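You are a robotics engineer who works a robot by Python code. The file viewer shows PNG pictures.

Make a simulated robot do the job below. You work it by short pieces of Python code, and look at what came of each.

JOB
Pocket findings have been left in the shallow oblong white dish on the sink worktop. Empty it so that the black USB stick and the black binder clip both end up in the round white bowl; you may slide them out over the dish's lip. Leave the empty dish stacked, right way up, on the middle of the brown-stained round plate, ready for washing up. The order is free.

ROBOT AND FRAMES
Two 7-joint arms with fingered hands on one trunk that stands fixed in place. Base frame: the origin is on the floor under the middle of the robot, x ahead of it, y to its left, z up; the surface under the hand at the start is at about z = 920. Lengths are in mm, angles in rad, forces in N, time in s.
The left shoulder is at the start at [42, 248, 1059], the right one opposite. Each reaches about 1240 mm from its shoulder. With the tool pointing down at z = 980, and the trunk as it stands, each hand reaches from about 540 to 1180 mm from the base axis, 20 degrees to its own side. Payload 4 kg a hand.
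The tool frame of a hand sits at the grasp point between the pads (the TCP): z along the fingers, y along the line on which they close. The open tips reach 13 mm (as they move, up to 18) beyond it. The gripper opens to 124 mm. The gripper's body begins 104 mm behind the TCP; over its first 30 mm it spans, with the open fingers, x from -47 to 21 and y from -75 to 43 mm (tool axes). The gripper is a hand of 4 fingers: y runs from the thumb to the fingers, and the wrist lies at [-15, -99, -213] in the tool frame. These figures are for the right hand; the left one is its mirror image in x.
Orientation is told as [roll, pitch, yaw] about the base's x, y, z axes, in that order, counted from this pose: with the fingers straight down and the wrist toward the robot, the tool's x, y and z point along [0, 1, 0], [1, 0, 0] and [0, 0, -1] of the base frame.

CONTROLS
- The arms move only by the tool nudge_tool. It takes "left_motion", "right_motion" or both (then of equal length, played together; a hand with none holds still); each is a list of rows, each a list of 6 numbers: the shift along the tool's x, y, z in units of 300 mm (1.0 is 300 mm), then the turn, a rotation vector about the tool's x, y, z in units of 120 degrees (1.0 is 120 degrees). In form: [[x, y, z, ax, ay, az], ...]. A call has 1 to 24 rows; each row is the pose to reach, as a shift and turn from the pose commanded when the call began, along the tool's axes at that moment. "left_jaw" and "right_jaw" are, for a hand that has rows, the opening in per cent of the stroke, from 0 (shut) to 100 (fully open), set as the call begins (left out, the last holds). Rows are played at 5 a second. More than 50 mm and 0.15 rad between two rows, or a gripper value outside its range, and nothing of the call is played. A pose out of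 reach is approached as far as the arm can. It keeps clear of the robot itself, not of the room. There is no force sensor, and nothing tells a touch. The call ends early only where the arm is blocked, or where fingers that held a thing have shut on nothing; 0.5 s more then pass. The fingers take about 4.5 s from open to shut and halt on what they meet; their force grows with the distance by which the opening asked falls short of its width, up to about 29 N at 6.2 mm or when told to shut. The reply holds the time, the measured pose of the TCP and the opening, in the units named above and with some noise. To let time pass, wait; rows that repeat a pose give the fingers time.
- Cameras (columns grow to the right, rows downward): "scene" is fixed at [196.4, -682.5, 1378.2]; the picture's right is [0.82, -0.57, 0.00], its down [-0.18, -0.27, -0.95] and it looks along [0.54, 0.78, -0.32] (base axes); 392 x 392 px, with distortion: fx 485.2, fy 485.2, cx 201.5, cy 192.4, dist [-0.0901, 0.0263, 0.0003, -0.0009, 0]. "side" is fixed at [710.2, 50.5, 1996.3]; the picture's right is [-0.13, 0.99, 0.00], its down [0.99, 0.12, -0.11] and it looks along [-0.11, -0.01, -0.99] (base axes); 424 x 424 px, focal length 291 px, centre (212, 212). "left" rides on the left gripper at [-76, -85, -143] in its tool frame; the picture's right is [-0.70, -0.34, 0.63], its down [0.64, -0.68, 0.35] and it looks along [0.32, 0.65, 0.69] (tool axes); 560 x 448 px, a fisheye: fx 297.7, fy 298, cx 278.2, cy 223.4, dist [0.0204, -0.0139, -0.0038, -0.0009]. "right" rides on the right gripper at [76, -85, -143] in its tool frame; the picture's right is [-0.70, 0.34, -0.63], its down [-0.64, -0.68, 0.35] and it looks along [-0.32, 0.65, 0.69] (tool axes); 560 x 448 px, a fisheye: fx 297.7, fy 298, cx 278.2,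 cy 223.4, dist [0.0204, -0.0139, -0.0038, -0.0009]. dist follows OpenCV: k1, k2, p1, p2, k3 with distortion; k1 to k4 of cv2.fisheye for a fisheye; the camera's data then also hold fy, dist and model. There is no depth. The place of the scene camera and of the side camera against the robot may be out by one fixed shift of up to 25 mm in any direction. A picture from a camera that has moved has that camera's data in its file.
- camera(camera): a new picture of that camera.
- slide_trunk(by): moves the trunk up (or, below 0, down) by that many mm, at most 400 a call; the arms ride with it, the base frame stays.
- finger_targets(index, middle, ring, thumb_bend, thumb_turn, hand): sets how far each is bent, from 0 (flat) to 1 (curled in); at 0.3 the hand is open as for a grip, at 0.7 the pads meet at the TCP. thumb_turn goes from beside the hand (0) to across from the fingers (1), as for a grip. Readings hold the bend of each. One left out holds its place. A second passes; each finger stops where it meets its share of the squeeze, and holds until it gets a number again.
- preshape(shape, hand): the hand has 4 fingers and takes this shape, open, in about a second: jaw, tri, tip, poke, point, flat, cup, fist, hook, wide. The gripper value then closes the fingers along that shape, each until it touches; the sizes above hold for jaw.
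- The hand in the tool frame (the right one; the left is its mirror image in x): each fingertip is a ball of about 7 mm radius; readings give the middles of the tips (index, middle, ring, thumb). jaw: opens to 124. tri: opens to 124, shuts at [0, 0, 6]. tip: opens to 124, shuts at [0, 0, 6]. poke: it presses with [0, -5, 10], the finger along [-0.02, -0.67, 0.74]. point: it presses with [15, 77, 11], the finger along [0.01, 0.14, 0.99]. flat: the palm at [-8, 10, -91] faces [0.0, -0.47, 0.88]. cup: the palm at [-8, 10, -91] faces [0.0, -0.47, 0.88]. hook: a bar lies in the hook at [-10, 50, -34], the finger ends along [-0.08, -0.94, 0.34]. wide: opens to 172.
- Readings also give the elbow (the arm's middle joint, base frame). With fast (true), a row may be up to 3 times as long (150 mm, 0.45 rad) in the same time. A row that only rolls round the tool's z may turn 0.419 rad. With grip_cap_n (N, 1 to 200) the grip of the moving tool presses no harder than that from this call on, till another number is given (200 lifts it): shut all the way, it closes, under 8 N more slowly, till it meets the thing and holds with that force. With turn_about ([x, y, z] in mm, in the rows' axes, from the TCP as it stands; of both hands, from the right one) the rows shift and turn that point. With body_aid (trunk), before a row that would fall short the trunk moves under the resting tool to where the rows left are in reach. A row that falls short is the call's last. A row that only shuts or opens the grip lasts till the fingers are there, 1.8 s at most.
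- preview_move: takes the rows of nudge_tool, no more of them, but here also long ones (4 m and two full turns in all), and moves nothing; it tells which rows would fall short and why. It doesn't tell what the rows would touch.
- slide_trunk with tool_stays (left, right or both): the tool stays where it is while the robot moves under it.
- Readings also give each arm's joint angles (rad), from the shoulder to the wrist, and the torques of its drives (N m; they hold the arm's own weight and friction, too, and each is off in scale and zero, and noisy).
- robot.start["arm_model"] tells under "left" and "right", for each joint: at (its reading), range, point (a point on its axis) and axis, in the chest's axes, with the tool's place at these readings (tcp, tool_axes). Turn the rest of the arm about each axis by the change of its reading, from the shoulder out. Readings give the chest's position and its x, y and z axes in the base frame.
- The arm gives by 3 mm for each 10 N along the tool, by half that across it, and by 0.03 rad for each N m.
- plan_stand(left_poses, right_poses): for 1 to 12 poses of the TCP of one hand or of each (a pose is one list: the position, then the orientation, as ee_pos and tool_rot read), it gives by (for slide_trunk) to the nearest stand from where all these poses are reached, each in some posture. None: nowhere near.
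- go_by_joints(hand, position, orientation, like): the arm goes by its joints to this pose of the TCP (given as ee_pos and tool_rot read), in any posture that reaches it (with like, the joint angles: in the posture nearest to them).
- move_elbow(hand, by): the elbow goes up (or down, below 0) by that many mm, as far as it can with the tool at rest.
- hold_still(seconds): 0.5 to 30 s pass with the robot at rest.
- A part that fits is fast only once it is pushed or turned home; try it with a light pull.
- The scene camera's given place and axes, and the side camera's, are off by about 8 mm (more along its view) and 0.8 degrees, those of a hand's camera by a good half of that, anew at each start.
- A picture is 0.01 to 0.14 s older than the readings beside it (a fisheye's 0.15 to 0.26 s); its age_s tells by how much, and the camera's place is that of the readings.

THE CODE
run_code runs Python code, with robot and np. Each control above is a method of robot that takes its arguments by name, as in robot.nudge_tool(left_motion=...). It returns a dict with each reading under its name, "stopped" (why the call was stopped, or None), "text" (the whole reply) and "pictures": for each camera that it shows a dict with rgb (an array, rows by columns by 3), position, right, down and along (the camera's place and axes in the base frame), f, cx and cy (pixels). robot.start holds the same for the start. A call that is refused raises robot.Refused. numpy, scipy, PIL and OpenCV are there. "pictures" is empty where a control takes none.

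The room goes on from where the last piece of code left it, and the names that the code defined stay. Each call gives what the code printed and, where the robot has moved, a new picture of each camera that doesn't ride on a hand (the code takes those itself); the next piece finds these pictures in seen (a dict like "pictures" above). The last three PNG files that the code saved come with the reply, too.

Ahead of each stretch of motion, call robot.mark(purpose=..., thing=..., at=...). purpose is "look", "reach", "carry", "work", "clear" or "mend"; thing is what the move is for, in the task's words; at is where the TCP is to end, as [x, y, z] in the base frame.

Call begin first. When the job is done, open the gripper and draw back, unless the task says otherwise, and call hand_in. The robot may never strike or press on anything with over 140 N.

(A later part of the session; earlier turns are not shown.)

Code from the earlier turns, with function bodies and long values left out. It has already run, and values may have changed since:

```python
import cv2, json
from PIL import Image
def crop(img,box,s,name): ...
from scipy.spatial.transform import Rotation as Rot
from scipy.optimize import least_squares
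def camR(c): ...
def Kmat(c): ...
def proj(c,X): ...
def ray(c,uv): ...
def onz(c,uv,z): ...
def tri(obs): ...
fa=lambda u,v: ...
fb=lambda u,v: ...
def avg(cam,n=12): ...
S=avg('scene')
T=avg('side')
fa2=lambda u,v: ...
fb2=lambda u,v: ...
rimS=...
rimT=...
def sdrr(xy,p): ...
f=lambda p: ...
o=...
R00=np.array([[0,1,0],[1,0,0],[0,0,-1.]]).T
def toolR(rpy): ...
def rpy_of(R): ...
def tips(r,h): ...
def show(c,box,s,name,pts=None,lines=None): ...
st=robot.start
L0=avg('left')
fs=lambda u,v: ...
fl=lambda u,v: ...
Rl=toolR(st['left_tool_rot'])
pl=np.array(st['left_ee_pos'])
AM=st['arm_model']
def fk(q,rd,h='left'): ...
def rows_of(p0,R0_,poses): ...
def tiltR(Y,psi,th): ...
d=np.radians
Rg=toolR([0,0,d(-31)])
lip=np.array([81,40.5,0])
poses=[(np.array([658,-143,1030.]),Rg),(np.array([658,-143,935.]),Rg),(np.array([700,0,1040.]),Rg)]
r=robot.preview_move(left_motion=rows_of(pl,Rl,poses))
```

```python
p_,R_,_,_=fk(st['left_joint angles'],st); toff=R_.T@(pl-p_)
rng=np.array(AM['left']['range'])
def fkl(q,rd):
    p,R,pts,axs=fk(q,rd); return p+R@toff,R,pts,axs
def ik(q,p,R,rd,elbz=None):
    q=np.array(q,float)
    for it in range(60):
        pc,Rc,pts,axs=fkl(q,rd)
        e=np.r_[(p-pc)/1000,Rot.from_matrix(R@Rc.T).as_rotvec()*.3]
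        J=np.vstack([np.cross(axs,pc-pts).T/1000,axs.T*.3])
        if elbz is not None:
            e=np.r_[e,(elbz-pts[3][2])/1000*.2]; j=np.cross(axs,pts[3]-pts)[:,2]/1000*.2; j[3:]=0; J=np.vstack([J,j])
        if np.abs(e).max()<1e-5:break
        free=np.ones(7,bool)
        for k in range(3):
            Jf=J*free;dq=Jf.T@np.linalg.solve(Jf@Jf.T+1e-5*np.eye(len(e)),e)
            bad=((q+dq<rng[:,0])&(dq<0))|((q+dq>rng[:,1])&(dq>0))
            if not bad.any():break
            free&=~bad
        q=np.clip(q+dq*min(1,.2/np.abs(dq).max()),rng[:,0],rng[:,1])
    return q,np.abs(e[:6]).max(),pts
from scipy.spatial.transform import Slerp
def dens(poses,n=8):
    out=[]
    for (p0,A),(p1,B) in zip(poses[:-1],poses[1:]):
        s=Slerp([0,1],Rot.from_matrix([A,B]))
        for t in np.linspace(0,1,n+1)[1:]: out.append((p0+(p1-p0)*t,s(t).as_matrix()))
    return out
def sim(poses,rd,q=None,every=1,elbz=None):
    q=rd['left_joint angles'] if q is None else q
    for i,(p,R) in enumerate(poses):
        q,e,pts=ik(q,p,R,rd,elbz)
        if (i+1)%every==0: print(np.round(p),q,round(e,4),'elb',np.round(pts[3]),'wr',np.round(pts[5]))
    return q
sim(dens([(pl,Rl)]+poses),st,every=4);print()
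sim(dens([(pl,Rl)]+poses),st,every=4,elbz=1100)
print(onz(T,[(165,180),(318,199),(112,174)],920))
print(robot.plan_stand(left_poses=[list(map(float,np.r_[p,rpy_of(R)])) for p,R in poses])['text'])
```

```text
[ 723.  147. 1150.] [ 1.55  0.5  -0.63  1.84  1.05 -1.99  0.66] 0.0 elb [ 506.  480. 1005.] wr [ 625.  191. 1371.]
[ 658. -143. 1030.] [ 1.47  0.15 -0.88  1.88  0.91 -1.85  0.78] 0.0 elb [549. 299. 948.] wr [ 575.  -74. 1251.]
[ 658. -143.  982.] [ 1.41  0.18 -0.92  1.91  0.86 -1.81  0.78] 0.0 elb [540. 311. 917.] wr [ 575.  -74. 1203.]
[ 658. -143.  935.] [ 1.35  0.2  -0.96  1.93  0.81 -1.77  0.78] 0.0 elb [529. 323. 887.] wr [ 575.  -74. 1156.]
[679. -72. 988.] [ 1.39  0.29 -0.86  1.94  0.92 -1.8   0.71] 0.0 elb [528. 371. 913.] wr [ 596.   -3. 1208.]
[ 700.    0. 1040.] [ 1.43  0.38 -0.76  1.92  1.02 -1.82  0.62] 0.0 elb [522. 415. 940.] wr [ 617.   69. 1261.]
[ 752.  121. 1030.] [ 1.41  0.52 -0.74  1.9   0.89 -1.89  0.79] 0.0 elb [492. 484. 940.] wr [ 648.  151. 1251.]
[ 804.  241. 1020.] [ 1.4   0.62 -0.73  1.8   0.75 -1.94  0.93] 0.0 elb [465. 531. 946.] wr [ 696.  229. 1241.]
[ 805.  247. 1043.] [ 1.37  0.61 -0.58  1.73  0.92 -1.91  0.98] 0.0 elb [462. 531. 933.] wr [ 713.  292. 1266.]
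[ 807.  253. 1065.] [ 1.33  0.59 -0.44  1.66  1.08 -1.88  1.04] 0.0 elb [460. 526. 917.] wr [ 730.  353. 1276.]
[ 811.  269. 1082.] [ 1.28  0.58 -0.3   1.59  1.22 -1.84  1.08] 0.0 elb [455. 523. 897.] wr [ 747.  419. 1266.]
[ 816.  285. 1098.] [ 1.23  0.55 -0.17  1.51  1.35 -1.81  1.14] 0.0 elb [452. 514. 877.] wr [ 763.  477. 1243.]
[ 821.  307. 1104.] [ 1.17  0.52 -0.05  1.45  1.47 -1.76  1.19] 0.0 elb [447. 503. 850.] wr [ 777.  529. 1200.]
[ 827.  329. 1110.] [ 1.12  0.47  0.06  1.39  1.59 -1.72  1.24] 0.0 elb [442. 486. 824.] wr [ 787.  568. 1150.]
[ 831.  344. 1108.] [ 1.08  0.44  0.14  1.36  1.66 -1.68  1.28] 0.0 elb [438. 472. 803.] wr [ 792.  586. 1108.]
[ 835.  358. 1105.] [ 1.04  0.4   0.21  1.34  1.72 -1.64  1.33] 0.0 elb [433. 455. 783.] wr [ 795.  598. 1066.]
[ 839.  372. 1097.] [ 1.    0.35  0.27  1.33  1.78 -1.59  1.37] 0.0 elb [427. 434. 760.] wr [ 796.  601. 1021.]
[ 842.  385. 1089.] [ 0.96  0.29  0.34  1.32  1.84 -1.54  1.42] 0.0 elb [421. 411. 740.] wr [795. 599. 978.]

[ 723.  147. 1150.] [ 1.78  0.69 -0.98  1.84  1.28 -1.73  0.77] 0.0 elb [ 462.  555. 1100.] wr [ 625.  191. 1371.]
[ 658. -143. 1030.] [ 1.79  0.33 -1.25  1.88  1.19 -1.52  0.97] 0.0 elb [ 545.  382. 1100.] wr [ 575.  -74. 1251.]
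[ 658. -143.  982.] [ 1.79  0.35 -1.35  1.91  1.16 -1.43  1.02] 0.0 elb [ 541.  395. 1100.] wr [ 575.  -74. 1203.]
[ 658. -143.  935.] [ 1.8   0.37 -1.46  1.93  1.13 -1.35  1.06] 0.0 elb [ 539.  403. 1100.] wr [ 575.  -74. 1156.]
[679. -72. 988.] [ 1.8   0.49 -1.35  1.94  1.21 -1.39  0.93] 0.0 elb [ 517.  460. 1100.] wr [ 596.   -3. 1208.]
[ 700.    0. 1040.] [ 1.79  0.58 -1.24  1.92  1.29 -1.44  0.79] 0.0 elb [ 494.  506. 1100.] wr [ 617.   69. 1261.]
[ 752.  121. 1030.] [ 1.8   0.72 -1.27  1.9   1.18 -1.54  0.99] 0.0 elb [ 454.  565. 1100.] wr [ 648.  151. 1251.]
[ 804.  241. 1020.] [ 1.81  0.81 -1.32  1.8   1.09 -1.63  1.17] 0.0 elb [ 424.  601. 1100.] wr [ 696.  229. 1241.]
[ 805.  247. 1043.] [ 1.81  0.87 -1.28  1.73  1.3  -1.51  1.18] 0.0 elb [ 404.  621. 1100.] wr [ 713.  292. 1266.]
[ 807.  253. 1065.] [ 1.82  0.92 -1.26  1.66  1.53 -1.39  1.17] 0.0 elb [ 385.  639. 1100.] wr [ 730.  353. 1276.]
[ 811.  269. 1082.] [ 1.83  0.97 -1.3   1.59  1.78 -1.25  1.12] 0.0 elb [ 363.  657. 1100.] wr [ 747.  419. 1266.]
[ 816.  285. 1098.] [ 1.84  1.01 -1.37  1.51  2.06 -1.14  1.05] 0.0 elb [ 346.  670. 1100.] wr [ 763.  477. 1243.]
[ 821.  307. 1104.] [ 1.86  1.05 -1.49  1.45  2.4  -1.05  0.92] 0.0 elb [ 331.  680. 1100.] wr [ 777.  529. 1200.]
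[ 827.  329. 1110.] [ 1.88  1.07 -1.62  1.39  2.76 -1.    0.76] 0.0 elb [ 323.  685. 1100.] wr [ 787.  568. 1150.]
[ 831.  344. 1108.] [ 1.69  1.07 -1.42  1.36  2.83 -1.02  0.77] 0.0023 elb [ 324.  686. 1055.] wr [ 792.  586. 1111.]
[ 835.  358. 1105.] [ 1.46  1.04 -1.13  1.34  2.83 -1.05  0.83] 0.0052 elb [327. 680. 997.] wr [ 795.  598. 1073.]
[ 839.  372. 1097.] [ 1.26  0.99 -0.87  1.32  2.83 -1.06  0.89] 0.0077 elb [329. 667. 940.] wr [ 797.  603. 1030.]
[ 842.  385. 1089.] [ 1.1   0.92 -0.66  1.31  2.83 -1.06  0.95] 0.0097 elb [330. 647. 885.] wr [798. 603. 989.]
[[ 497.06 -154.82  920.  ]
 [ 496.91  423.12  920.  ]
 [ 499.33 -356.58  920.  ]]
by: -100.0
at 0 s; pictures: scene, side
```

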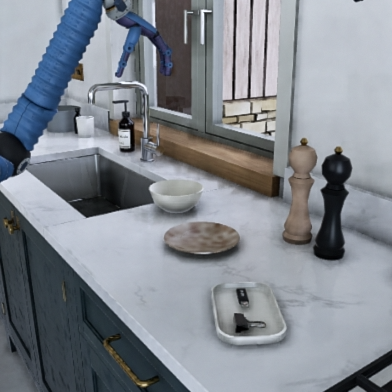

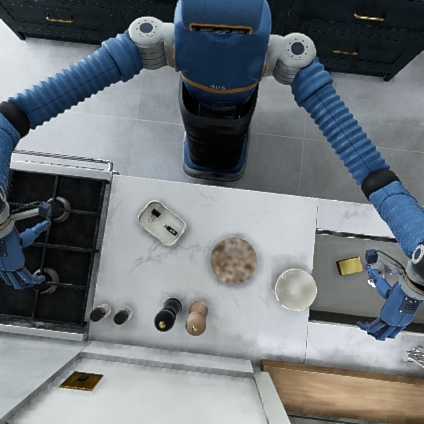

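```python
TOFF={}
for h in ('left','right'):
    p_,R_,_,_=fk(st[h+'_joint angles'],st,h); TOFF[h]=R_.T@(np.array(st[h+'_ee_pos'])-p_)
print(TOFF)
def fkh(q,rd,h):
    p,R,pts,axs=fk(q,rd,h); return p+R@TOFF[h],R,pts,axs
def ik(q,p,R,rd,h,elbz=None):
    q=np.array(q,float)
    for it in range(30):
        pc,Rc,pts,axs=fkh(q,rd,h)
        e=np.r_[(p-pc)/1000,Rot.from_matrix(R@Rc.T).as_rotvec()*.3]
        J=np.vstack([np.cross(axs,pc-pts).T/1000,axs.T*.3])
        if elbz is not None:
            e=np.r_[e,(elbz-pts[3][2])/1000*.2]; j=np.cross(axs,pts[3]-pts)[:,2]/1000*.2; j[3:]=0; J=np.vstack([J,j])
        if np.abs(e).max()<1e-4:break
        free=np.ones(7,bool)
        for k in range(3):
            Jf=J*free;dq=Jf.T@np.linalg.solve(Jf@Jf.T+1e-5*np.eye(len(e)),e)
            bad=((q+dq<rng[:,0])&(dq<0))|((q+dq>rng[:,1])&(dq>0))
            if not bad.any():break
            free&=~bad
        q=np.clip(q+dq*min(1,.2/np.abs(dq).max()),rng[:,0],rng[:,1])
    return q,np.abs(e[:6]).max(),pts
def armclr(pts):
    t=np.linspace(0,1,20)[:,None]
    X=np.vstack([pts[1]+(pts[3]-pts[1])*t,pts[3]+(pts[5]-pts[3])*t])
    dx=497-X[:,0];dz=X[:,2]-920
    return np.min(np.hypot(np.maximum(dx,0),np.maximum(dz,0))+np.minimum(np.maximum(dx,dz),0))
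def sim(poses,rd,h,q=None,every=1,elbz=None):
    q=rd[h+'_joint angles'] if q is None else q
    for i,(p,R) in enumerate(poses):
        q,e,pts=ik(q,p,R,rd,h,elbz)
        if (i+1)%every==0: print(np.round(p),q,round(e,3),'elb',np.round(pts[3]),'wr',np.round(pts[5]),'clr',round(armclr(pts)))
    return q
pr=np.array(st['right_ee_pos']);Rr=toolR(st['right_tool_rot'])
def plan(h,sx,Y0,Y1,psi,up,every=6):
    rd=dict(st);rd['chest position']=np.array(st['chest position'])+[0,0,up]
    ps=d(psi) if sx>0 else np.pi-d(psi)
    lip=np.array([sx*56+29*np.cos(ps),26+29*np.sin(ps),0])
    poses=[(np.array(st[h+'_ee_pos']),toolR(st[h+'_tool_rot'])),(np.array([658,-143,1030.]),Rg),(np.array([658,-143,935.]),Rg)]
    for th in (0,45,90,125):
        R=tiltR(d(Y0+(Y1-Y0)*th/125),ps,d(th));poses.append((np.array([822,330,1020.])-R@lip,R))
    print('---',h,sx,Y0,Y1,psi,up)
    sim(dens(poses,6),rd,h,every=every)
plan('right',1,15,45,30,0)
plan('right',1,15,45,30,200)
plan('right',1,30,80,40,0)
plan('left',1,0,15,30,250)
plan('left',-1,-30,-60,30,250)
plan('left',-1,-30,-30,30,250)
```

```text
{'left': array([-1.18,  7.8 ,  7.54]), 'right': array([-0.35,  7.96,  6.82])}
--- right 1 15 45 30 0
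[ 658. -143. 1030.] [ 1.86  0.7  -1.31  2.08 -1.96  2.01 -1.4 ] 0.0 elb [ 459. -554. 1125.] wr [ 559. -100. 1250.] clr 208
[ 658. -143.  935.] [ 1.76  0.72 -1.39  2.14 -2.08  1.93 -1.34] 0.0 elb [ 457. -564. 1077.] wr [ 559. -100. 1155.] clr 162
[ 804.  241. 1020.] [ 1.85  0.06 -1.37  1.38 -2.05  1.47 -2.11] 0.0 elb [ 559. -246. 1128.] wr [ 704.  199. 1240.] clr 198
[ 823.  266. 1084.] [ 2.05 -0.39 -1.59  0.66 -1.96  1.79 -2.88] 0.0 elb [ 486.  -17. 1206.] wr [ 746.  381. 1286.] clr 275
[ 827.  331. 1110.] [ 2.29 -0.39 -2.06  1.1  -1.87  1.74 -2.88] 0.08 elb [ 469.  -19. 1252.] wr [ 629.  428. 1170.] clr 250
[ 814.  382. 1094.] [ 2.34 -0.39 -2.21  1.4  -2.21  1.74 -2.88] 0.141 elb [ 466.  -22. 1261.] wr [ 567.  390. 1033.] clr 113
--- right 1 15 45 30 200
[ 658. -143. 1030.] [ 1.41  0.7  -1.23  2.16 -2.36  1.99 -1.41] 0.0 elb [ 447. -556. 1141.] wr [ 559. -100. 1250.] clr 226
[ 658. -143.  935.] [ 1.31  0.71 -1.32  2.14 -2.49  1.88 -1.38] 0.0 elb [ 428. -560. 1099.] wr [ 559. -100. 1155.] clr 192
[ 804.  241. 1020.] [ 1.53  0.08 -1.35  1.44 -2.35  1.42 -2.08] 0.0 elb [ 555. -252. 1166.] wr [ 704.  199. 1240.] clr 246
[ 823.  266. 1084.] [ 1.77 -0.33 -1.57  0.84 -2.2   1.75 -2.72] 0.0 elb [ 523.  -46. 1278.] wr [ 746.  381. 1286.] clr 357
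[ 827.  331. 1110.] [ 1.88 -0.33 -1.89  1.12 -2.33  1.87 -2.87] 0.096 elb [ 520.  -48. 1322.] wr [ 639.  404. 1206.] clr 286
[ 814.  382. 1094.] [ 1.92 -0.33 -2.14  1.35 -2.57  1.9  -2.87] 0.169 elb [ 520.  -52. 1333.] wr [ 577.  360. 1090.] clr 170
--- right 1 30 80 40 0
[ 658. -143. 1030.] [ 1.86  0.7  -1.31  2.08 -1.96  2.01 -1.4 ] 0.0 elb [ 459. -554. 1125.] wr [ 559. -100. 1250.] clr 208
[ 658. -143.  935.] [ 1.76  0.72 -1.39  2.14 -2.08  1.93 -1.34] 0.0 elb [ 457. -564. 1077.] wr [ 559. -100. 1155.] clr 162
[ 822.  240. 1020.] [ 1.82  0.09 -1.34  1.33 -1.96  1.34 -2.41] 0.0 elb [ 560. -257. 1117.] wr [ 737.  174. 1240.] clr 189
[ 847.  270. 1083.] [ 2.09 -0.22 -1.66  0.97 -1.81  1.58 -2.92] 0.029 elb [ 510.  -99. 1235.] wr [ 719.  332. 1278.] clr 290
[ 836.  337. 1109.] [ 2.22 -0.22 -1.9   1.38 -2.2   1.62 -2.92] 0.113 elb [ 455. -103. 1342.] wr [ 593.  332. 1187.] clr 267
[ 802.  379. 1093.] [ 2.36 -0.22 -2.18  1.66 -2.6   1.49 -2.92] 0.143 elb [ 460. -106. 1337.] wr [ 546.  279. 1061.] clr 141
--- left 1 0 15 30 250
[ 658. -143. 1030.] [ 1.07  0.21 -0.97  1.94  0.57 -1.66  0.68] 0.0 elb [ 462.  327. 1009.] wr [ 575.  -74. 1251.] clr 96
[ 658. -143.  935.] [ 0.97  0.25 -1.04  1.9   0.48 -1.52  0.67] 0.0 elb [426. 344. 969.] wr [ 575.  -74. 1156.] clr 86
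[ 782.  249. 1020.] [ 0.95  0.7  -0.67  1.92  0.64 -1.56  0.73] 0.0 elb [ 357.  567. 1042.] wr [ 675.  265. 1241.] clr 178
[ 800.  270. 1084.] [ 0.93  0.64 -0.34  1.62  1.25 -1.58  0.8 ] 0.0 elb [ 363.  548. 1028.] wr [ 762.  428. 1268.] clr 162
[ 827.  328. 1110.] [ 0.85  0.53 -0.05  1.29  1.71 -1.57  0.87] 0.0 elb [357. 507. 984.] wr [ 805.  570. 1150.] clr 109
[ 841.  379. 1094.] [ 0.76  0.39  0.15  1.11  2.01 -1.53  0.97] 0.0 elb [344. 450. 934.] wr [ 796.  601. 1000.] clr 37
--- left -1 -30 -60 30 250
[ 658. -143. 1030.] [ 1.07  0.21 -0.97  1.94  0.57 -1.66  0.68] 0.0 elb [ 462.  327. 1009.] wr [ 575.  -74. 1251.] clr 96
[ 658. -143.  935.] [ 0.97  0.25 -1.04  1.9   0.48 -1.52  0.67] 0.0 elb [426. 344. 969.] wr [ 575.  -74. 1156.] clr 86
[ 827.  420. 1020.] [ 0.99  0.92 -0.62  1.62  1.21 -1.24 -0.1 ] 0.0 elb [ 309.  648. 1107.] wr [ 743.  488. 1241.] clr 234
[ 839.  392. 1084.] [ 1.26  0.82 -0.96  1.76  0.67 -1.58 -0.24] 0.0 elb [ 388.  607. 1156.] wr [ 736.  301. 1288.] clr 260
[ 827.  328. 1110.] [ 1.36  0.74 -1.36  1.89  0.03 -1.74 -0.42] 0.0 elb [ 427.  571. 1168.] wr [ 667.  154. 1178.] clr 250
[ 801.  282. 1094.] [ 1.38  0.71 -1.71  1.87 -0.54 -1.77 -0.53] 0.0 elb [ 435.  558. 1161.] wr [ 618.  134. 1023.] clr 103
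--- left -1 -30 -30 30 250
[ 658. -143. 1030.] [ 1.07  0.21 -0.97  1.94  0.57 -1.66  0.68] 0.0 elb [ 462.  327. 1009.] wr [ 575.  -74. 1251.] clr 96
[ 658. -143.  935.] [ 0.97  0.25 -1.04  1.9   0.48 -1.52  0.67] 0.0 elb [426. 344. 969.] wr [ 575.  -74. 1156.] clr 86
[ 827.  420. 1020.] [ 0.99  0.92 -0.62  1.62  1.21 -1.24 -0.1 ] 0.0 elb [ 309.  648. 1107.] wr [ 743.  488. 1241.] clr 234
[ 827.  394. 1084.] [ 1.28  0.79 -0.98  1.74  0.62 -1.7  -0.08] 0.0 elb [ 399.  597. 1159.] wr [ 743.  286. 1288.] clr 258
[ 827.  330. 1110.] [ 1.66  0.59 -1.74  1.67  0.36 -1.98 -0.06] 0.0 elb [ 492.  509. 1274.] wr [ 743.  109. 1178.] clr 258
[ 827.  278. 1094.] [ 1.95  0.17 -2.54  1.51  0.67 -1.97  0.13] 0.013 elb [ 552.  314. 1394.] wr [ 748.   59. 1036.] clr 116
at 0 s; pictures: none, as the robot has not moved
```

```python
for ez in (1230,1270):
    q,e,pts=ik(st['left_joint angles'],pl,Rl,st,'left',ez);print(ez,q,e,pts[3])
    ps=np.pi-d(30);lip=np.array([-81,40.5,0])
    poses=[(pl,Rl),(np.array([690,-20,1120.]),toolR([0,0,d(-25)])),(np.array([658,-143,935.]),Rg)]
    for th in (0,45,90,125):
        R=tiltR(d(-30-30*th/125),ps,d(th));poses.append((np.array([835,372,1010.])-R@lip,R))
    poses.append((np.array([760,134,945.]),Rg))
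    sim(dens(poses,6),st,'left',q=q,every=6)
print(robot.preview_move(left_motion=rows_of(pl,Rl,poses[1:]))['text'])
show(S,(140,170,250,265),10,'a.png');show(T,(200,225,325,320),9,'b.png');show(L0,(380,140,560,330),6,'c.png')
```

```text
1230 [ 2.26  0.95 -1.47  1.44  1.51 -1.57  0.49] 9.722405726279248e-06 [ 328.11  648.98 1230.  ]
[ 690.  -20. 1120.] [ 2.12  0.56 -1.48  1.86  1.47 -1.36  0.93] 0.0 elb [ 467.  491. 1239.] wr [ 600.   40. 1341.] clr 306
[ 658. -143.  935.] [ 1.95  0.38 -1.61  1.93  1.2  -1.21  1.12] 0.0 elb [ 528.  405. 1166.] wr [ 575.  -74. 1156.] clr 233
[ 840.  462. 1010.] [ 1.94  1.08 -1.54  1.49  1.72 -1.15 -0.11] 0.0 elb [ 315.  688. 1120.] wr [ 756.  530. 1231.] clr 238
[ 852.  434. 1074.] [ 2.13  0.89 -1.72  1.61  1.22 -1.43 -0.22] 0.0 elb [ 371.  629. 1193.] wr [ 749.  343. 1278.] clr 294
[ 840.  370. 1100.] [ 2.21  0.77 -1.97  1.88  0.62 -1.59 -0.27] 0.0 elb [ 402.  584. 1230.] wr [ 680.  196. 1168.] clr 248
[ 814.  324. 1084.] [ 2.21  0.68 -2.27  2.02  0.04 -1.73 -0.29] 0.0 elb [ 427.  553. 1233.] wr [ 631.  177. 1013.] clr 93
[760. 134. 945.] [ 1.69  0.81 -1.31  1.89  1.28 -1.25  0.56] 0.0 elb [ 428.  599. 1053.] wr [ 677.  203. 1166.] clr 150
1270 [ 2.43  0.94 -1.74  1.44  1.62 -1.46  0.49] 4.213430849554015e-08 [ 301.38  648.05 1270.  ]
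[ 690.  -20. 1120.] [ 2.3   0.55 -1.7   1.86  1.58 -1.2   0.94] 0.0 elb [ 434.  490. 1304.] wr [ 600.   40. 1341.] clr 359
[ 658. -143.  935.] [ 2.12  0.35 -1.81  1.93  1.29 -1.04  1.19] 0.0 elb [ 507.  394. 1244.] wr [ 575.  -74. 1156.] clr 236
[ 840.  462. 1010.] [ 2.13  1.07 -1.81  1.49  1.83 -1.06 -0.13] 0.0 elb [ 306.  686. 1161.] wr [ 756.  530. 1231.] clr 267
[ 852.  434. 1074.] [ 2.31  0.86 -1.98  1.61  1.32 -1.31 -0.18] 0.0 elb [ 356.  619. 1247.] wr [ 749.  343. 1278.] clr 337
[ 840.  370. 1100.] [ 2.38  0.69 -2.21  1.88  0.72 -1.49 -0.14] 0.0 elb [ 389.  557. 1297.] wr [ 680.  196. 1168.] clr 248
[ 814.  324. 1084.] [ 2.36  0.55 -2.49  2.02  0.18 -1.71 -0.09] 0.0 elb [ 427.  501. 1304.] wr [ 631.  177. 1013.] clr 93
[760. 134. 945.] [ 1.89  0.83 -1.57  1.89  1.37 -1.1   0.6 ] 0.0 elb [ 417.  606. 1121.] wr [ 677.  203. 1166.] clr 212
every row is in reach
left fingertips at the last pose, as now bent (base frame): [[815.0, 92.0, 942.0], [823.0, 107.0, 942.0], [833.0, 121.0, 947.0], [700.0, 170.0, 946.0]]
at 0 s; pictures: scene, side, a.png, b.png, c.png
```

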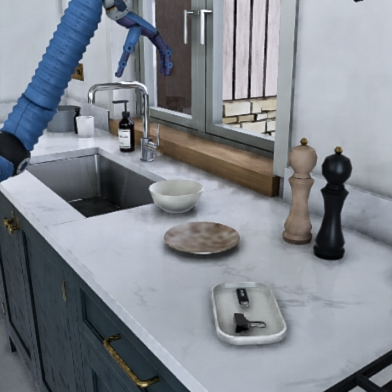

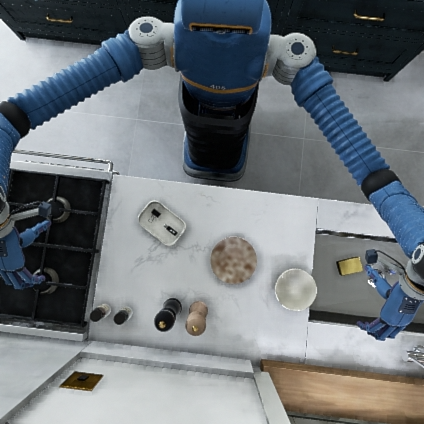

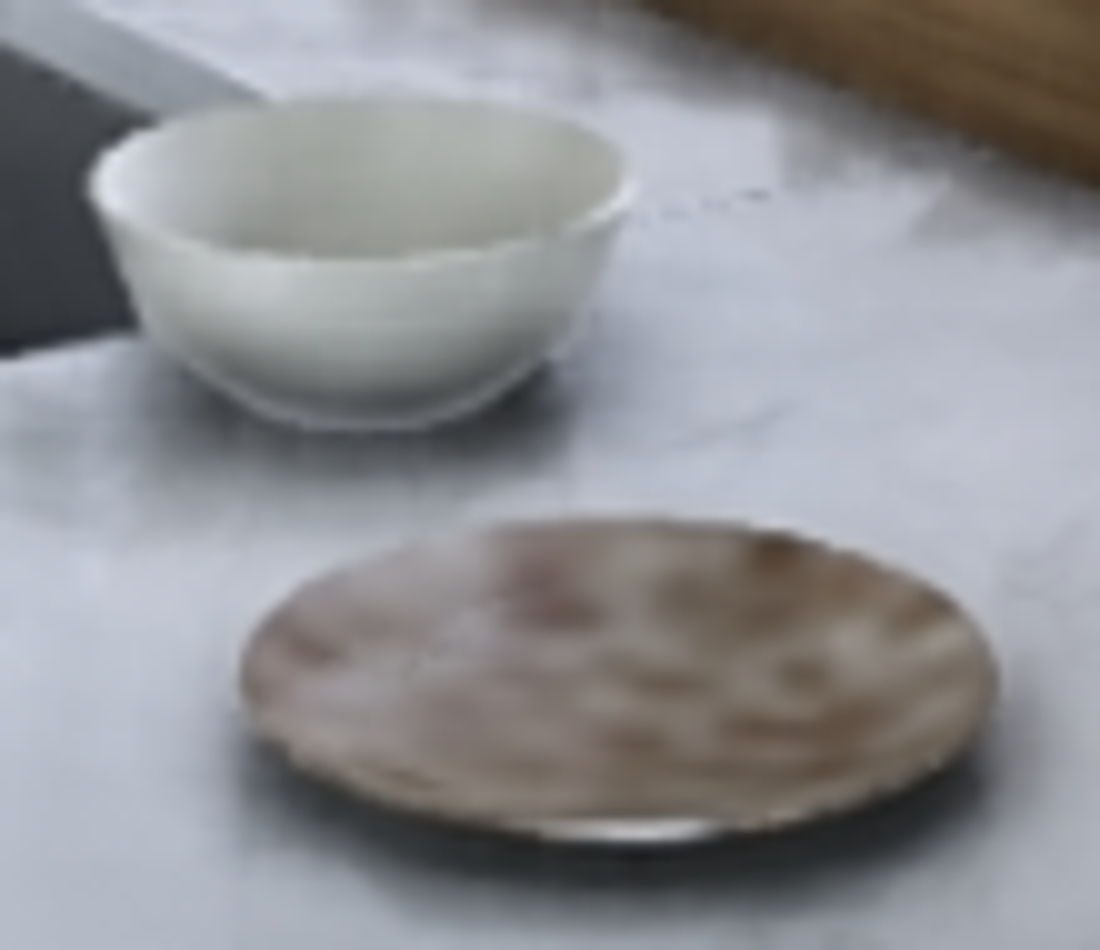

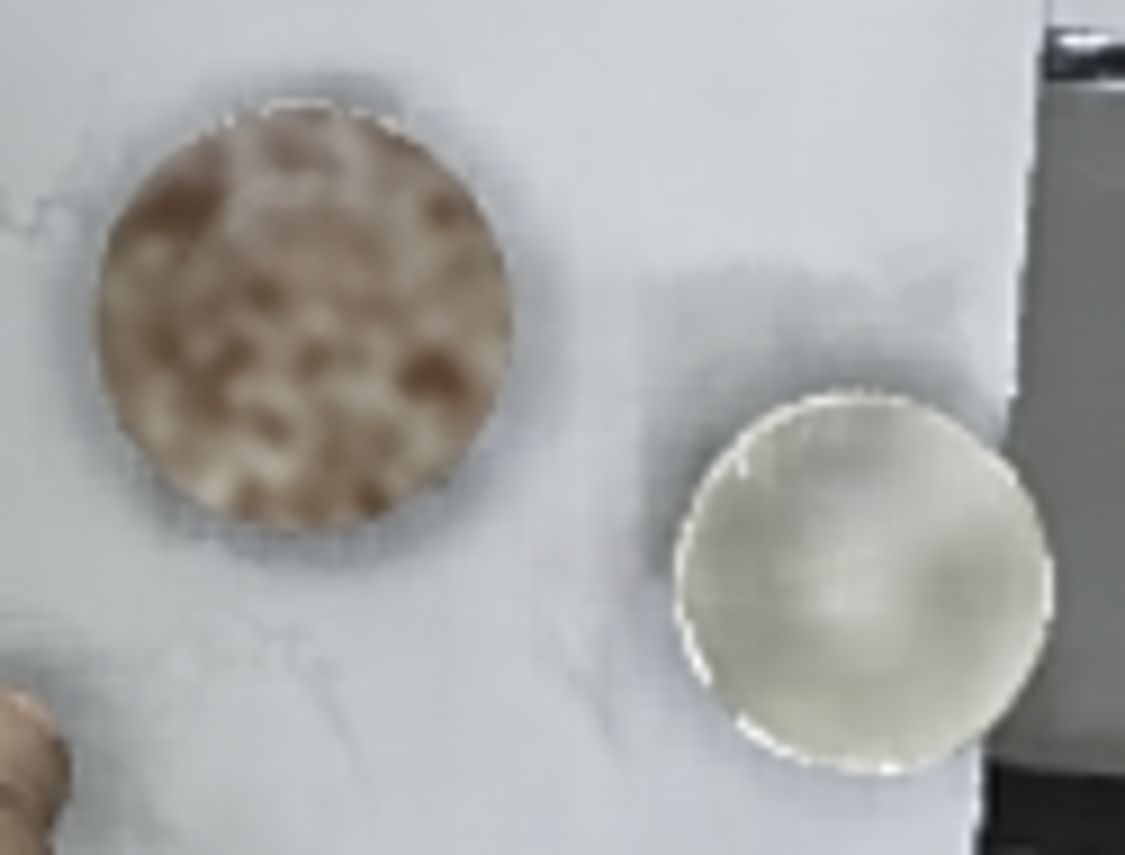

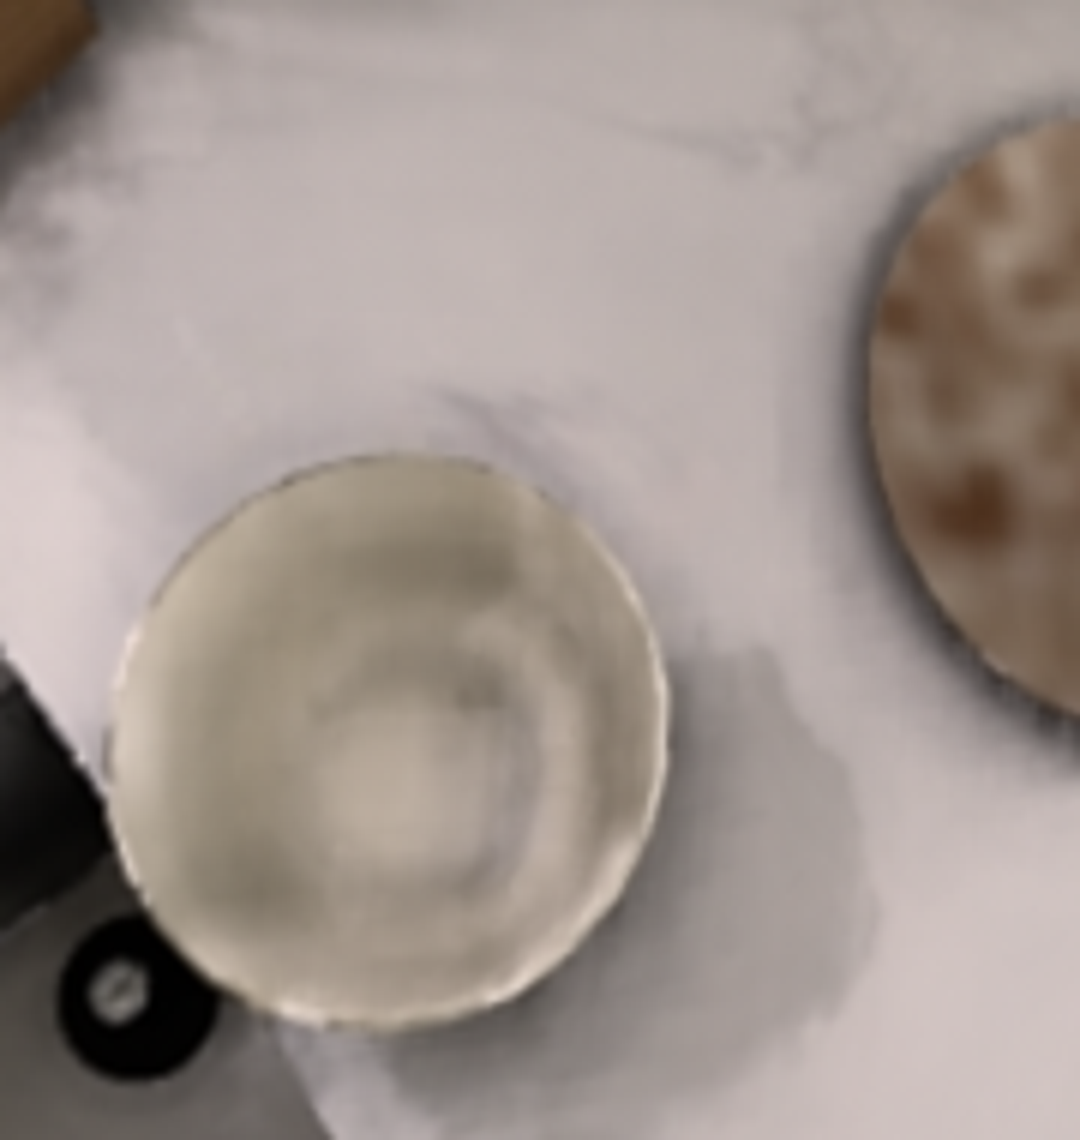

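```python
def unc(box,s): return lambda pts:np.array([(box[0]+(u+.5)/s-.5,box[1]+(v+.5)/s-.5) for u,v in pts])
bowlS=unc((140,170),10)([(87,183),(120,143),(200,110),(300,97),(400,96),(500,104),(590,132),(637,183),(590,232),(480,260),(350,270),(220,262),(130,232)])
plateS=unc((140,170),10)([(239,680),(275,610),(370,557),(490,524),(620,515),(760,527),(880,563),(970,625),(1001,690),(960,760),(860,812),(740,838),(620,845),(480,832),(370,800),(280,748)])
bowlT=unc((200,225),9)([(673,580),(700,485),(770,413),(860,389),(960,415),(1030,485),(1056,585),(1025,685),(955,750),(865,775),(765,748),(700,680)])
plateT=unc((200,225),9)([(96,315),(125,205),(200,132),(305,99),(410,130),(485,210),(514,315),(487,420),(410,503),(305,533),(205,505),(125,422)])
bowlL=unc((380,140),6)([(108,760),(130,635),(200,535),(290,478),(400,454),(500,472),(600,545),(655,635),(670,720),(645,845),(590,930),(500,1003),(380,1031),(270,1013),(180,950),(125,860)])
plateL=unc((380,140),6)([(1060,120),(970,162),(905,240),(872,340),(875,450),(915,570),(985,660),(1060,708)])
def pose(r): return np.array(r['left_ee_pos']),toolR(r['left_tool_rot'])
def brief(r):
    print('stopped',r['stopped'],'t',r['time'])
    for k in ['ee_pos','tool_rot','width','bend','fingertips','joint angles','joint torques','elbow']: print(' ',k,r['left_'+k])
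def ease(n,a=.3):
    t=(np.arange(400)+.5)/400; v=np.minimum(1,np.minimum(t,1-t)/a); s=np.r_[0,np.cumsum(v)];s/=s[-1]
    return np.interp(np.linspace(0,1,n+1)[1:],np.linspace(0,1,401),s)
def line(p0,A,p1,B,n,ctrl=None,a=.3):
    sl=Slerp([0,1],Rot.from_matrix([A,B]));out=[]
    for s in ease(n,a):
        c=[np.array(x,float) for x in [p0]+list(ctrl or [])+[p1]]
        while len(c)>1: c=[x+(y-x)*s for x,y in zip(c[:-1],c[1:])]
        out.append((c[0],sl(min(s,1)).as_matrix()))
    return out
cmd=[pl.copy(),Rl.copy()]
def play(poses,**k):
    global last
    last=robot.nudge_tool(left_motion=rows_of(cmd[0],cmd[1],poses),**k)
    cmd[0],cmd[1]=poses[-1]
    brief(last); return last
robot.mark(purpose='reach',thing='shallow oblong white dish',at=[658,-143,935])
r1=robot.move_elbow(hand='left',by=160);brief(r1)
r2=robot.finger_targets(hand='left',index=.19,middle=.19,ring=.19,thumb_bend=.39);print(r2['text'])
L1=avg('left',6);S1=avg('scene',6);T1=avg('side',6)
show(S1,(90,0,200,100),8,'a.png',tips(r2,'left'));show(L1,(100,90,420,430),3,'b.png',tips(r2,'left'))
```

```text
stopped None t 2.3
  ee_pos [787.8, 438.2, 1270.3]
  tool_rot [-0.001, 0.004, -0.001]
  width 123.8
  bend [0.3, 0.3, 0.3, 0.3, 0.98]
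  fingertips [[-8.0, 68.9, 4.8], [8.1, 69.8, 5.3], [26.1, 69.6, 0.3], [-0.4, -69.4, 1.3]]
  joint angles [2.286, 0.949, -1.517, 1.449, 1.522, -1.546, 0.497]
  joint torques [21.67, -18.57, 17.65, -0.62, 0.11, 0.53, 0.09]
  elbow [322.9, 651.4, 1235.8]
time: 4.1
left_ee_pos: [787.6, 437.6, 1272.8]
left_tool_rot: [-0.001, 0.003, -0.001]
left_width: 131.4
left_shape: fingers
left_bend: [0.19, 0.19, 0.19, 0.4, 0.98]
left_fingertips: [[-10.4, 89.5, -2.9], [10.1, 93.4, 3.0], [27.4, 89.6, -5.9], [-1.7, -56.7, 3.5]]
left_joint angles: [2.288, 0.949, -1.513, 1.447, 1.52, -1.55, 0.497]
left_joint torques: [21.93, -19.05, 16.34, -1.36, 0.21, 0.29, -0.03]
left_elbow: [320.3, 647.2, 1240.9]
right_ee_pos: [771.2, -374.0, 1267.4]
right_tool_rot: [-0.001, 0.003, -0.001]
right_width: 123.8
right_shape: jaw
right_bend: [0.3, 0.3, 0.3, 0.3, 0.98]
right_fingertips: [[8.6, 68.8, 4.9], [-8.9, 68.7, 4.3], [-26.8, 69.6, -0.1], [0.4, -68.8, 0.9]]
right_joint angles: [1.922, 0.834, -0.949, 1.543, -1.888, 1.822, -2.567]
right_joint torques: [26.94, -6.61, 5.89, 0.72, -0.52, -0.65, 0.75]
right_elbow: [403.4, -612.0, 1149.0]
trunk travel left (down, up): [-222.0, 255.0]
chest position: [9.0, 0.3, 1062.5]
chest axes: [[0.9868, 0.0, -0.1621], [0.0, 1.0, -0.0003], [0.1621, 0.0003, 0.9868]]
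at 4 s; pictures: scene, side, a.png, b.png
```

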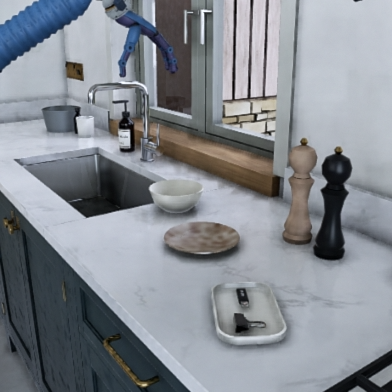

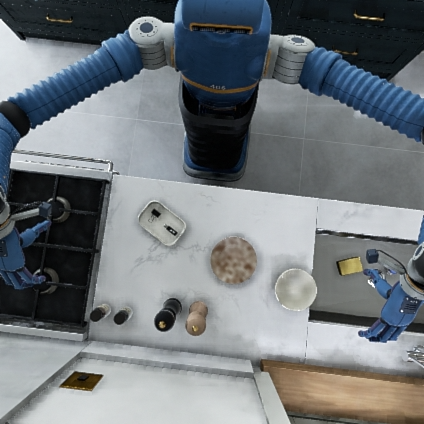

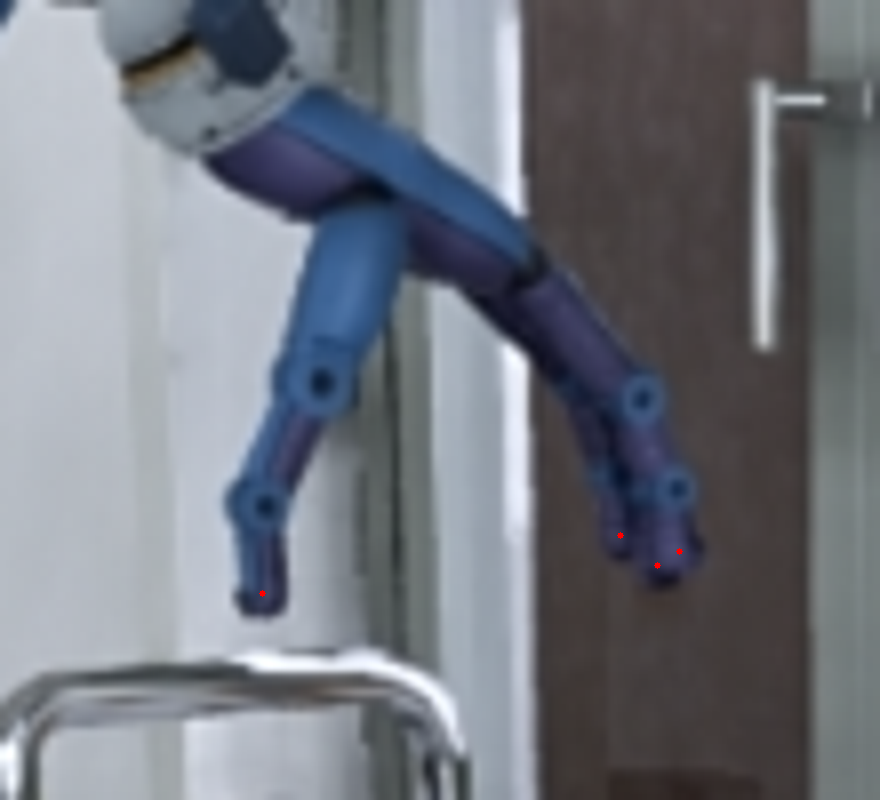

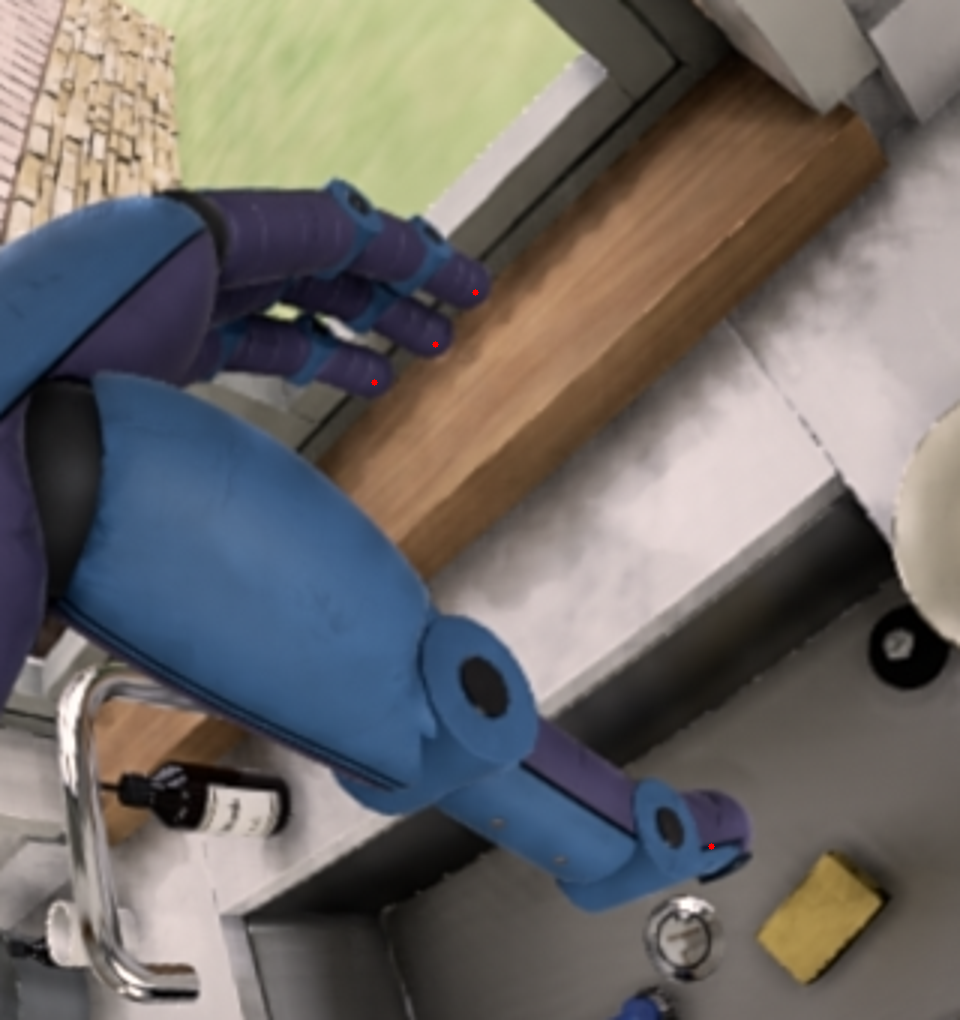

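```python
robot.mark(purpose='reach',thing='shallow oblong white dish',at=[650,-138,935])
path=line(cmd[0],cmd[1],[660,-105,1065],Rg,20,ctrl=[[690,20,1200]],a=.25)
print(np.linalg.norm(np.diff([cmd[0]]+[p for p,R in path],axis=0),axis=1))
r3=play(path)
L2=avg('left',8);S2=avg('scene',8);T2=avg('side',8)
print(robot.camera(camera='left').keys())
show(S2,(160,100,330,360),4,'a.png',tips(r3,'left'));show(L2,(0,0,560,448),2,'b.png',tips(r3,'left'));show(T2,(100,140,250,290),6,'c.png',tips(r3,'left'))
```

```text
[ 5.78 17.2  28.15 38.35 47.51 50.42 47.95 45.52 43.12 40.77 38.46 36.21
 34.03 31.94 29.96 25.36 18.76 12.91  7.57  2.49]
Traceback (most recent call last):
  File "code10", line 5, in <module>
    r3=play(path)
  File "code9", line 26, in play
    last=robot.nudge_tool(left_motion=rows_of(cmd[0],cmd[1],poses),**k)
Refused: row 6 steps farther than a row can; nothing moved
at 4 s; pictures: scene, side
```

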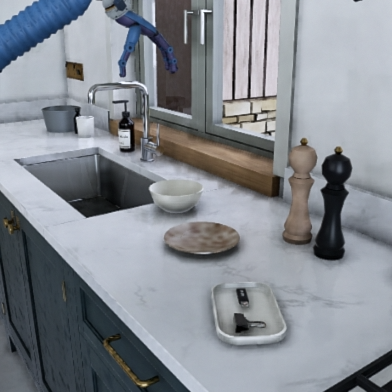

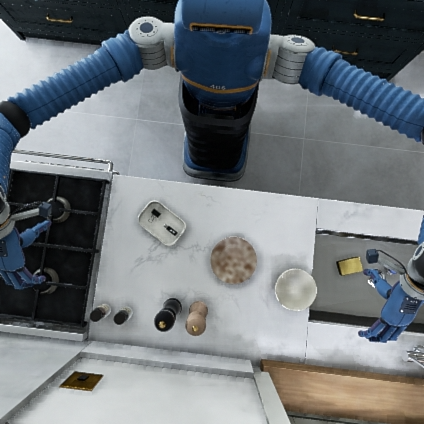

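```python
path=line(cmd[0],cmd[1],[660,-105,1065],Rg,22,ctrl=[[690,20,1200]],a=.25)
r3=play(path)
L2=avg('left',8);S2=avg('scene',8);T2=avg('side',8)
print(robot.camera(camera='left').keys())
show(S2,(160,100,330,360),4,'a.png',tips(r3,'left'));show(L2,(0,0,560,448),2,'b.png',tips(r3,'left'));show(T2,(100,140,250,290),6,'c.png',tips(r3,'left'))
```

```text
stopped None t 9.4
  ee_pos [660.5, -104.1, 1066.5]
  tool_rot [0.004, 0.0, -0.542]
  width 131.4
  bend [0.19, 0.19, 0.19, 0.4, 0.98]
  fingertips [[-10.4, 89.5, -2.9], [10.1, 93.4, 3.0], [27.4, 89.6, -5.9], [-1.7, -56.7, 3.5]]
  joint angles [2.1, 0.433, -1.536, 1.89, 1.412, -1.267, 0.998]
  joint torques [25.58, -2.85, 19.9, -3.35, -0.05, 0.06, -0.02]
  elbow [497.0, 432.1, 1237.0]
dict_keys(['stopped', 'text', 'taken', 'pictures'])
at 9 s; pictures: scene, side, a.png, b.png, c.png
```

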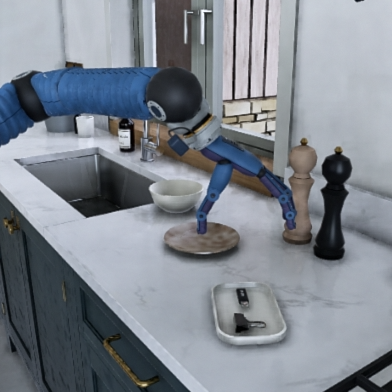

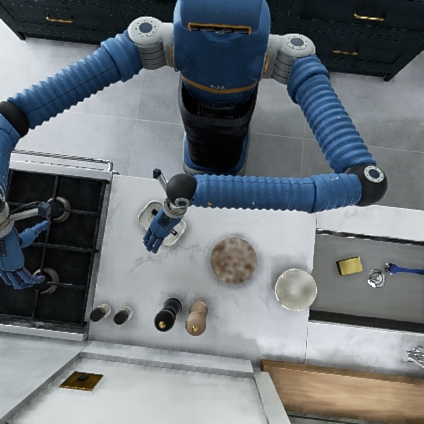

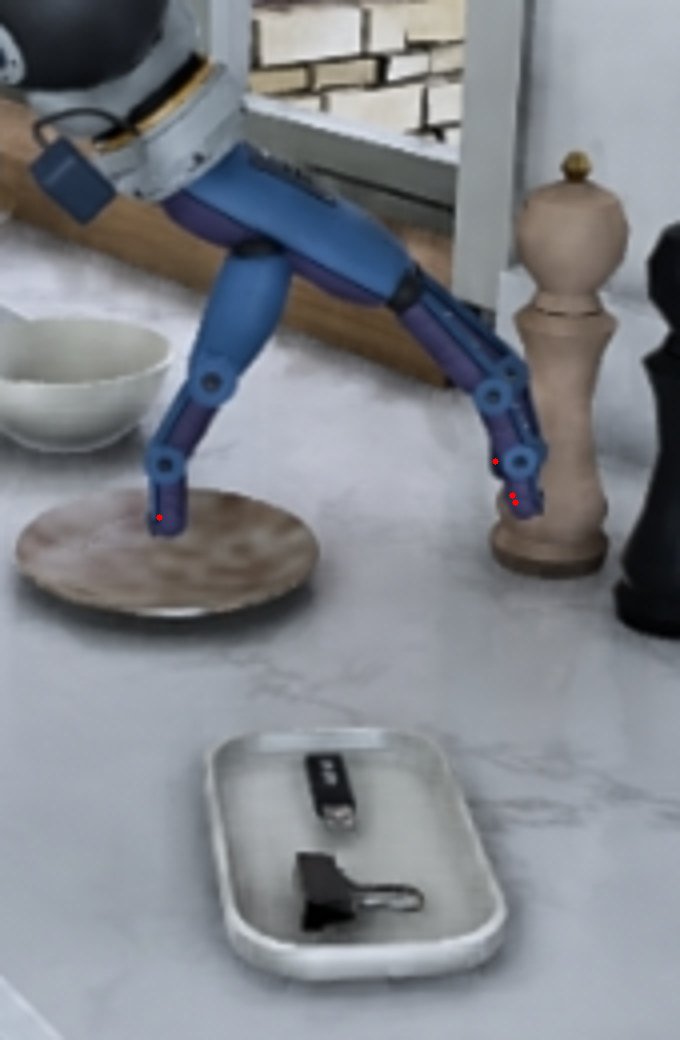

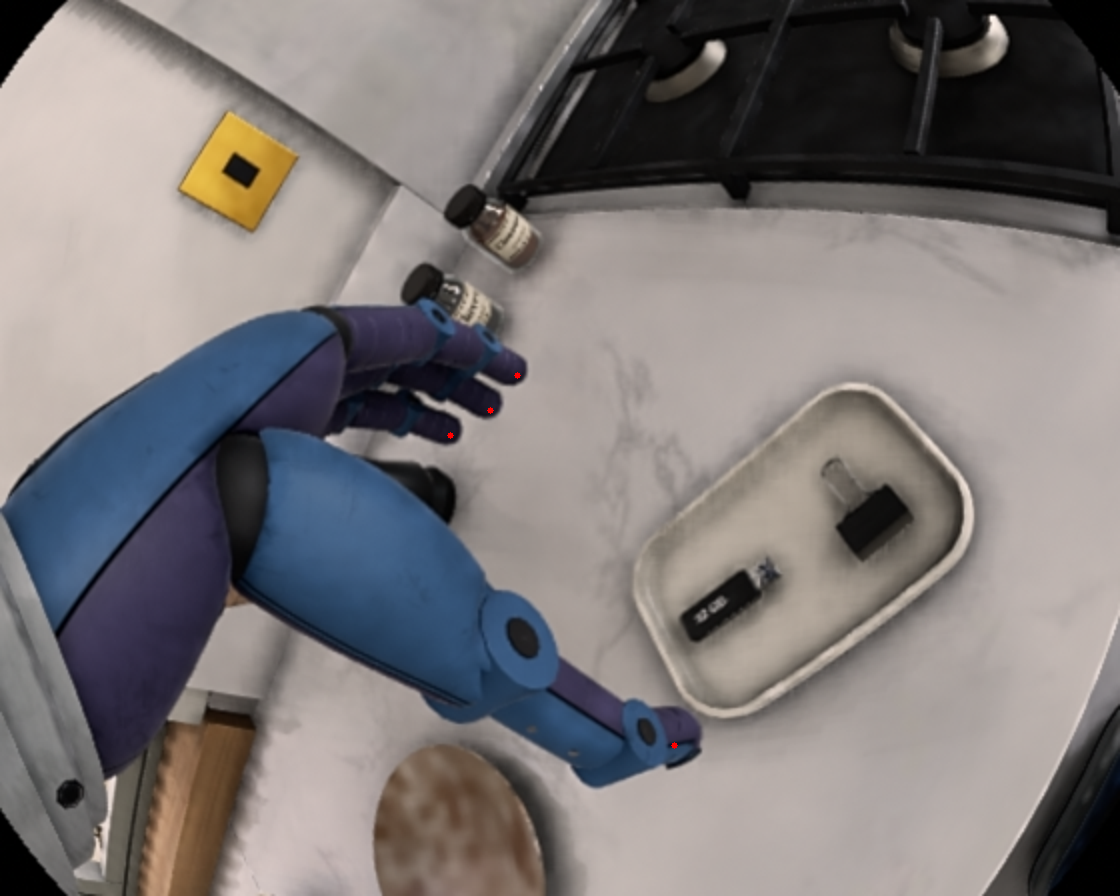

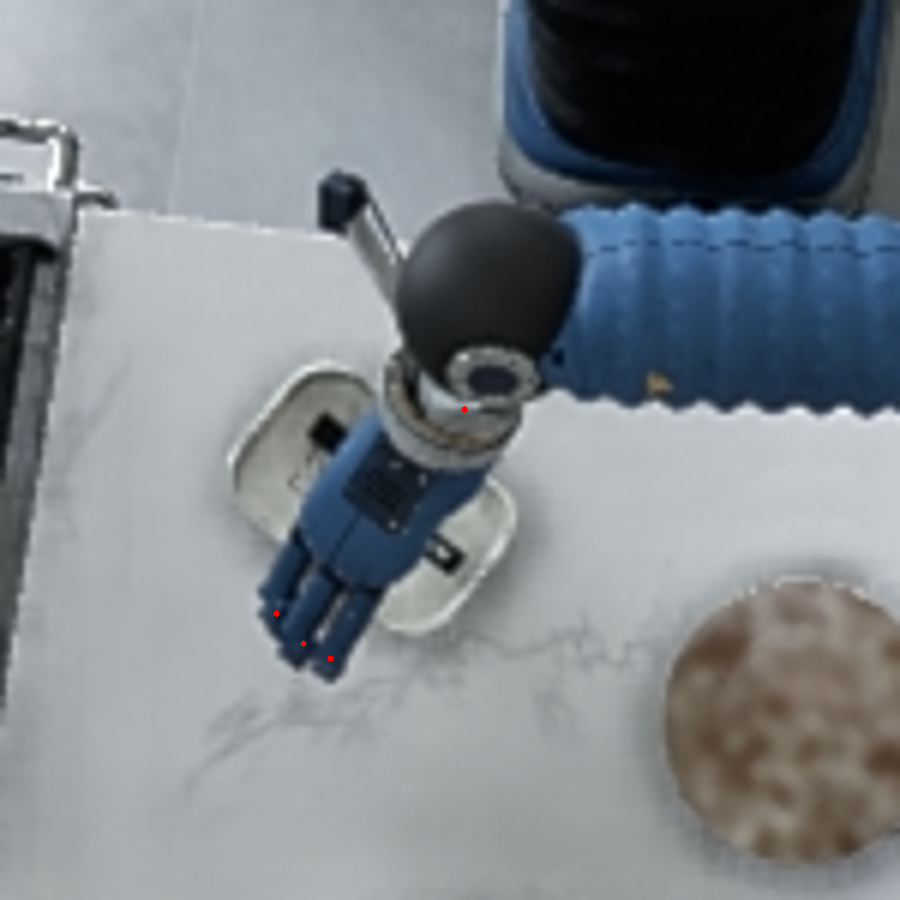

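```python
show(L2,(305,180,495,390),6,'a.png');show(S2,(185,180,305,245),10,'b.png');show(L2,(190,85,290,235),7,'c.png')
```

```text
at 9 s; pictures: a.png, b.png, c.png
```

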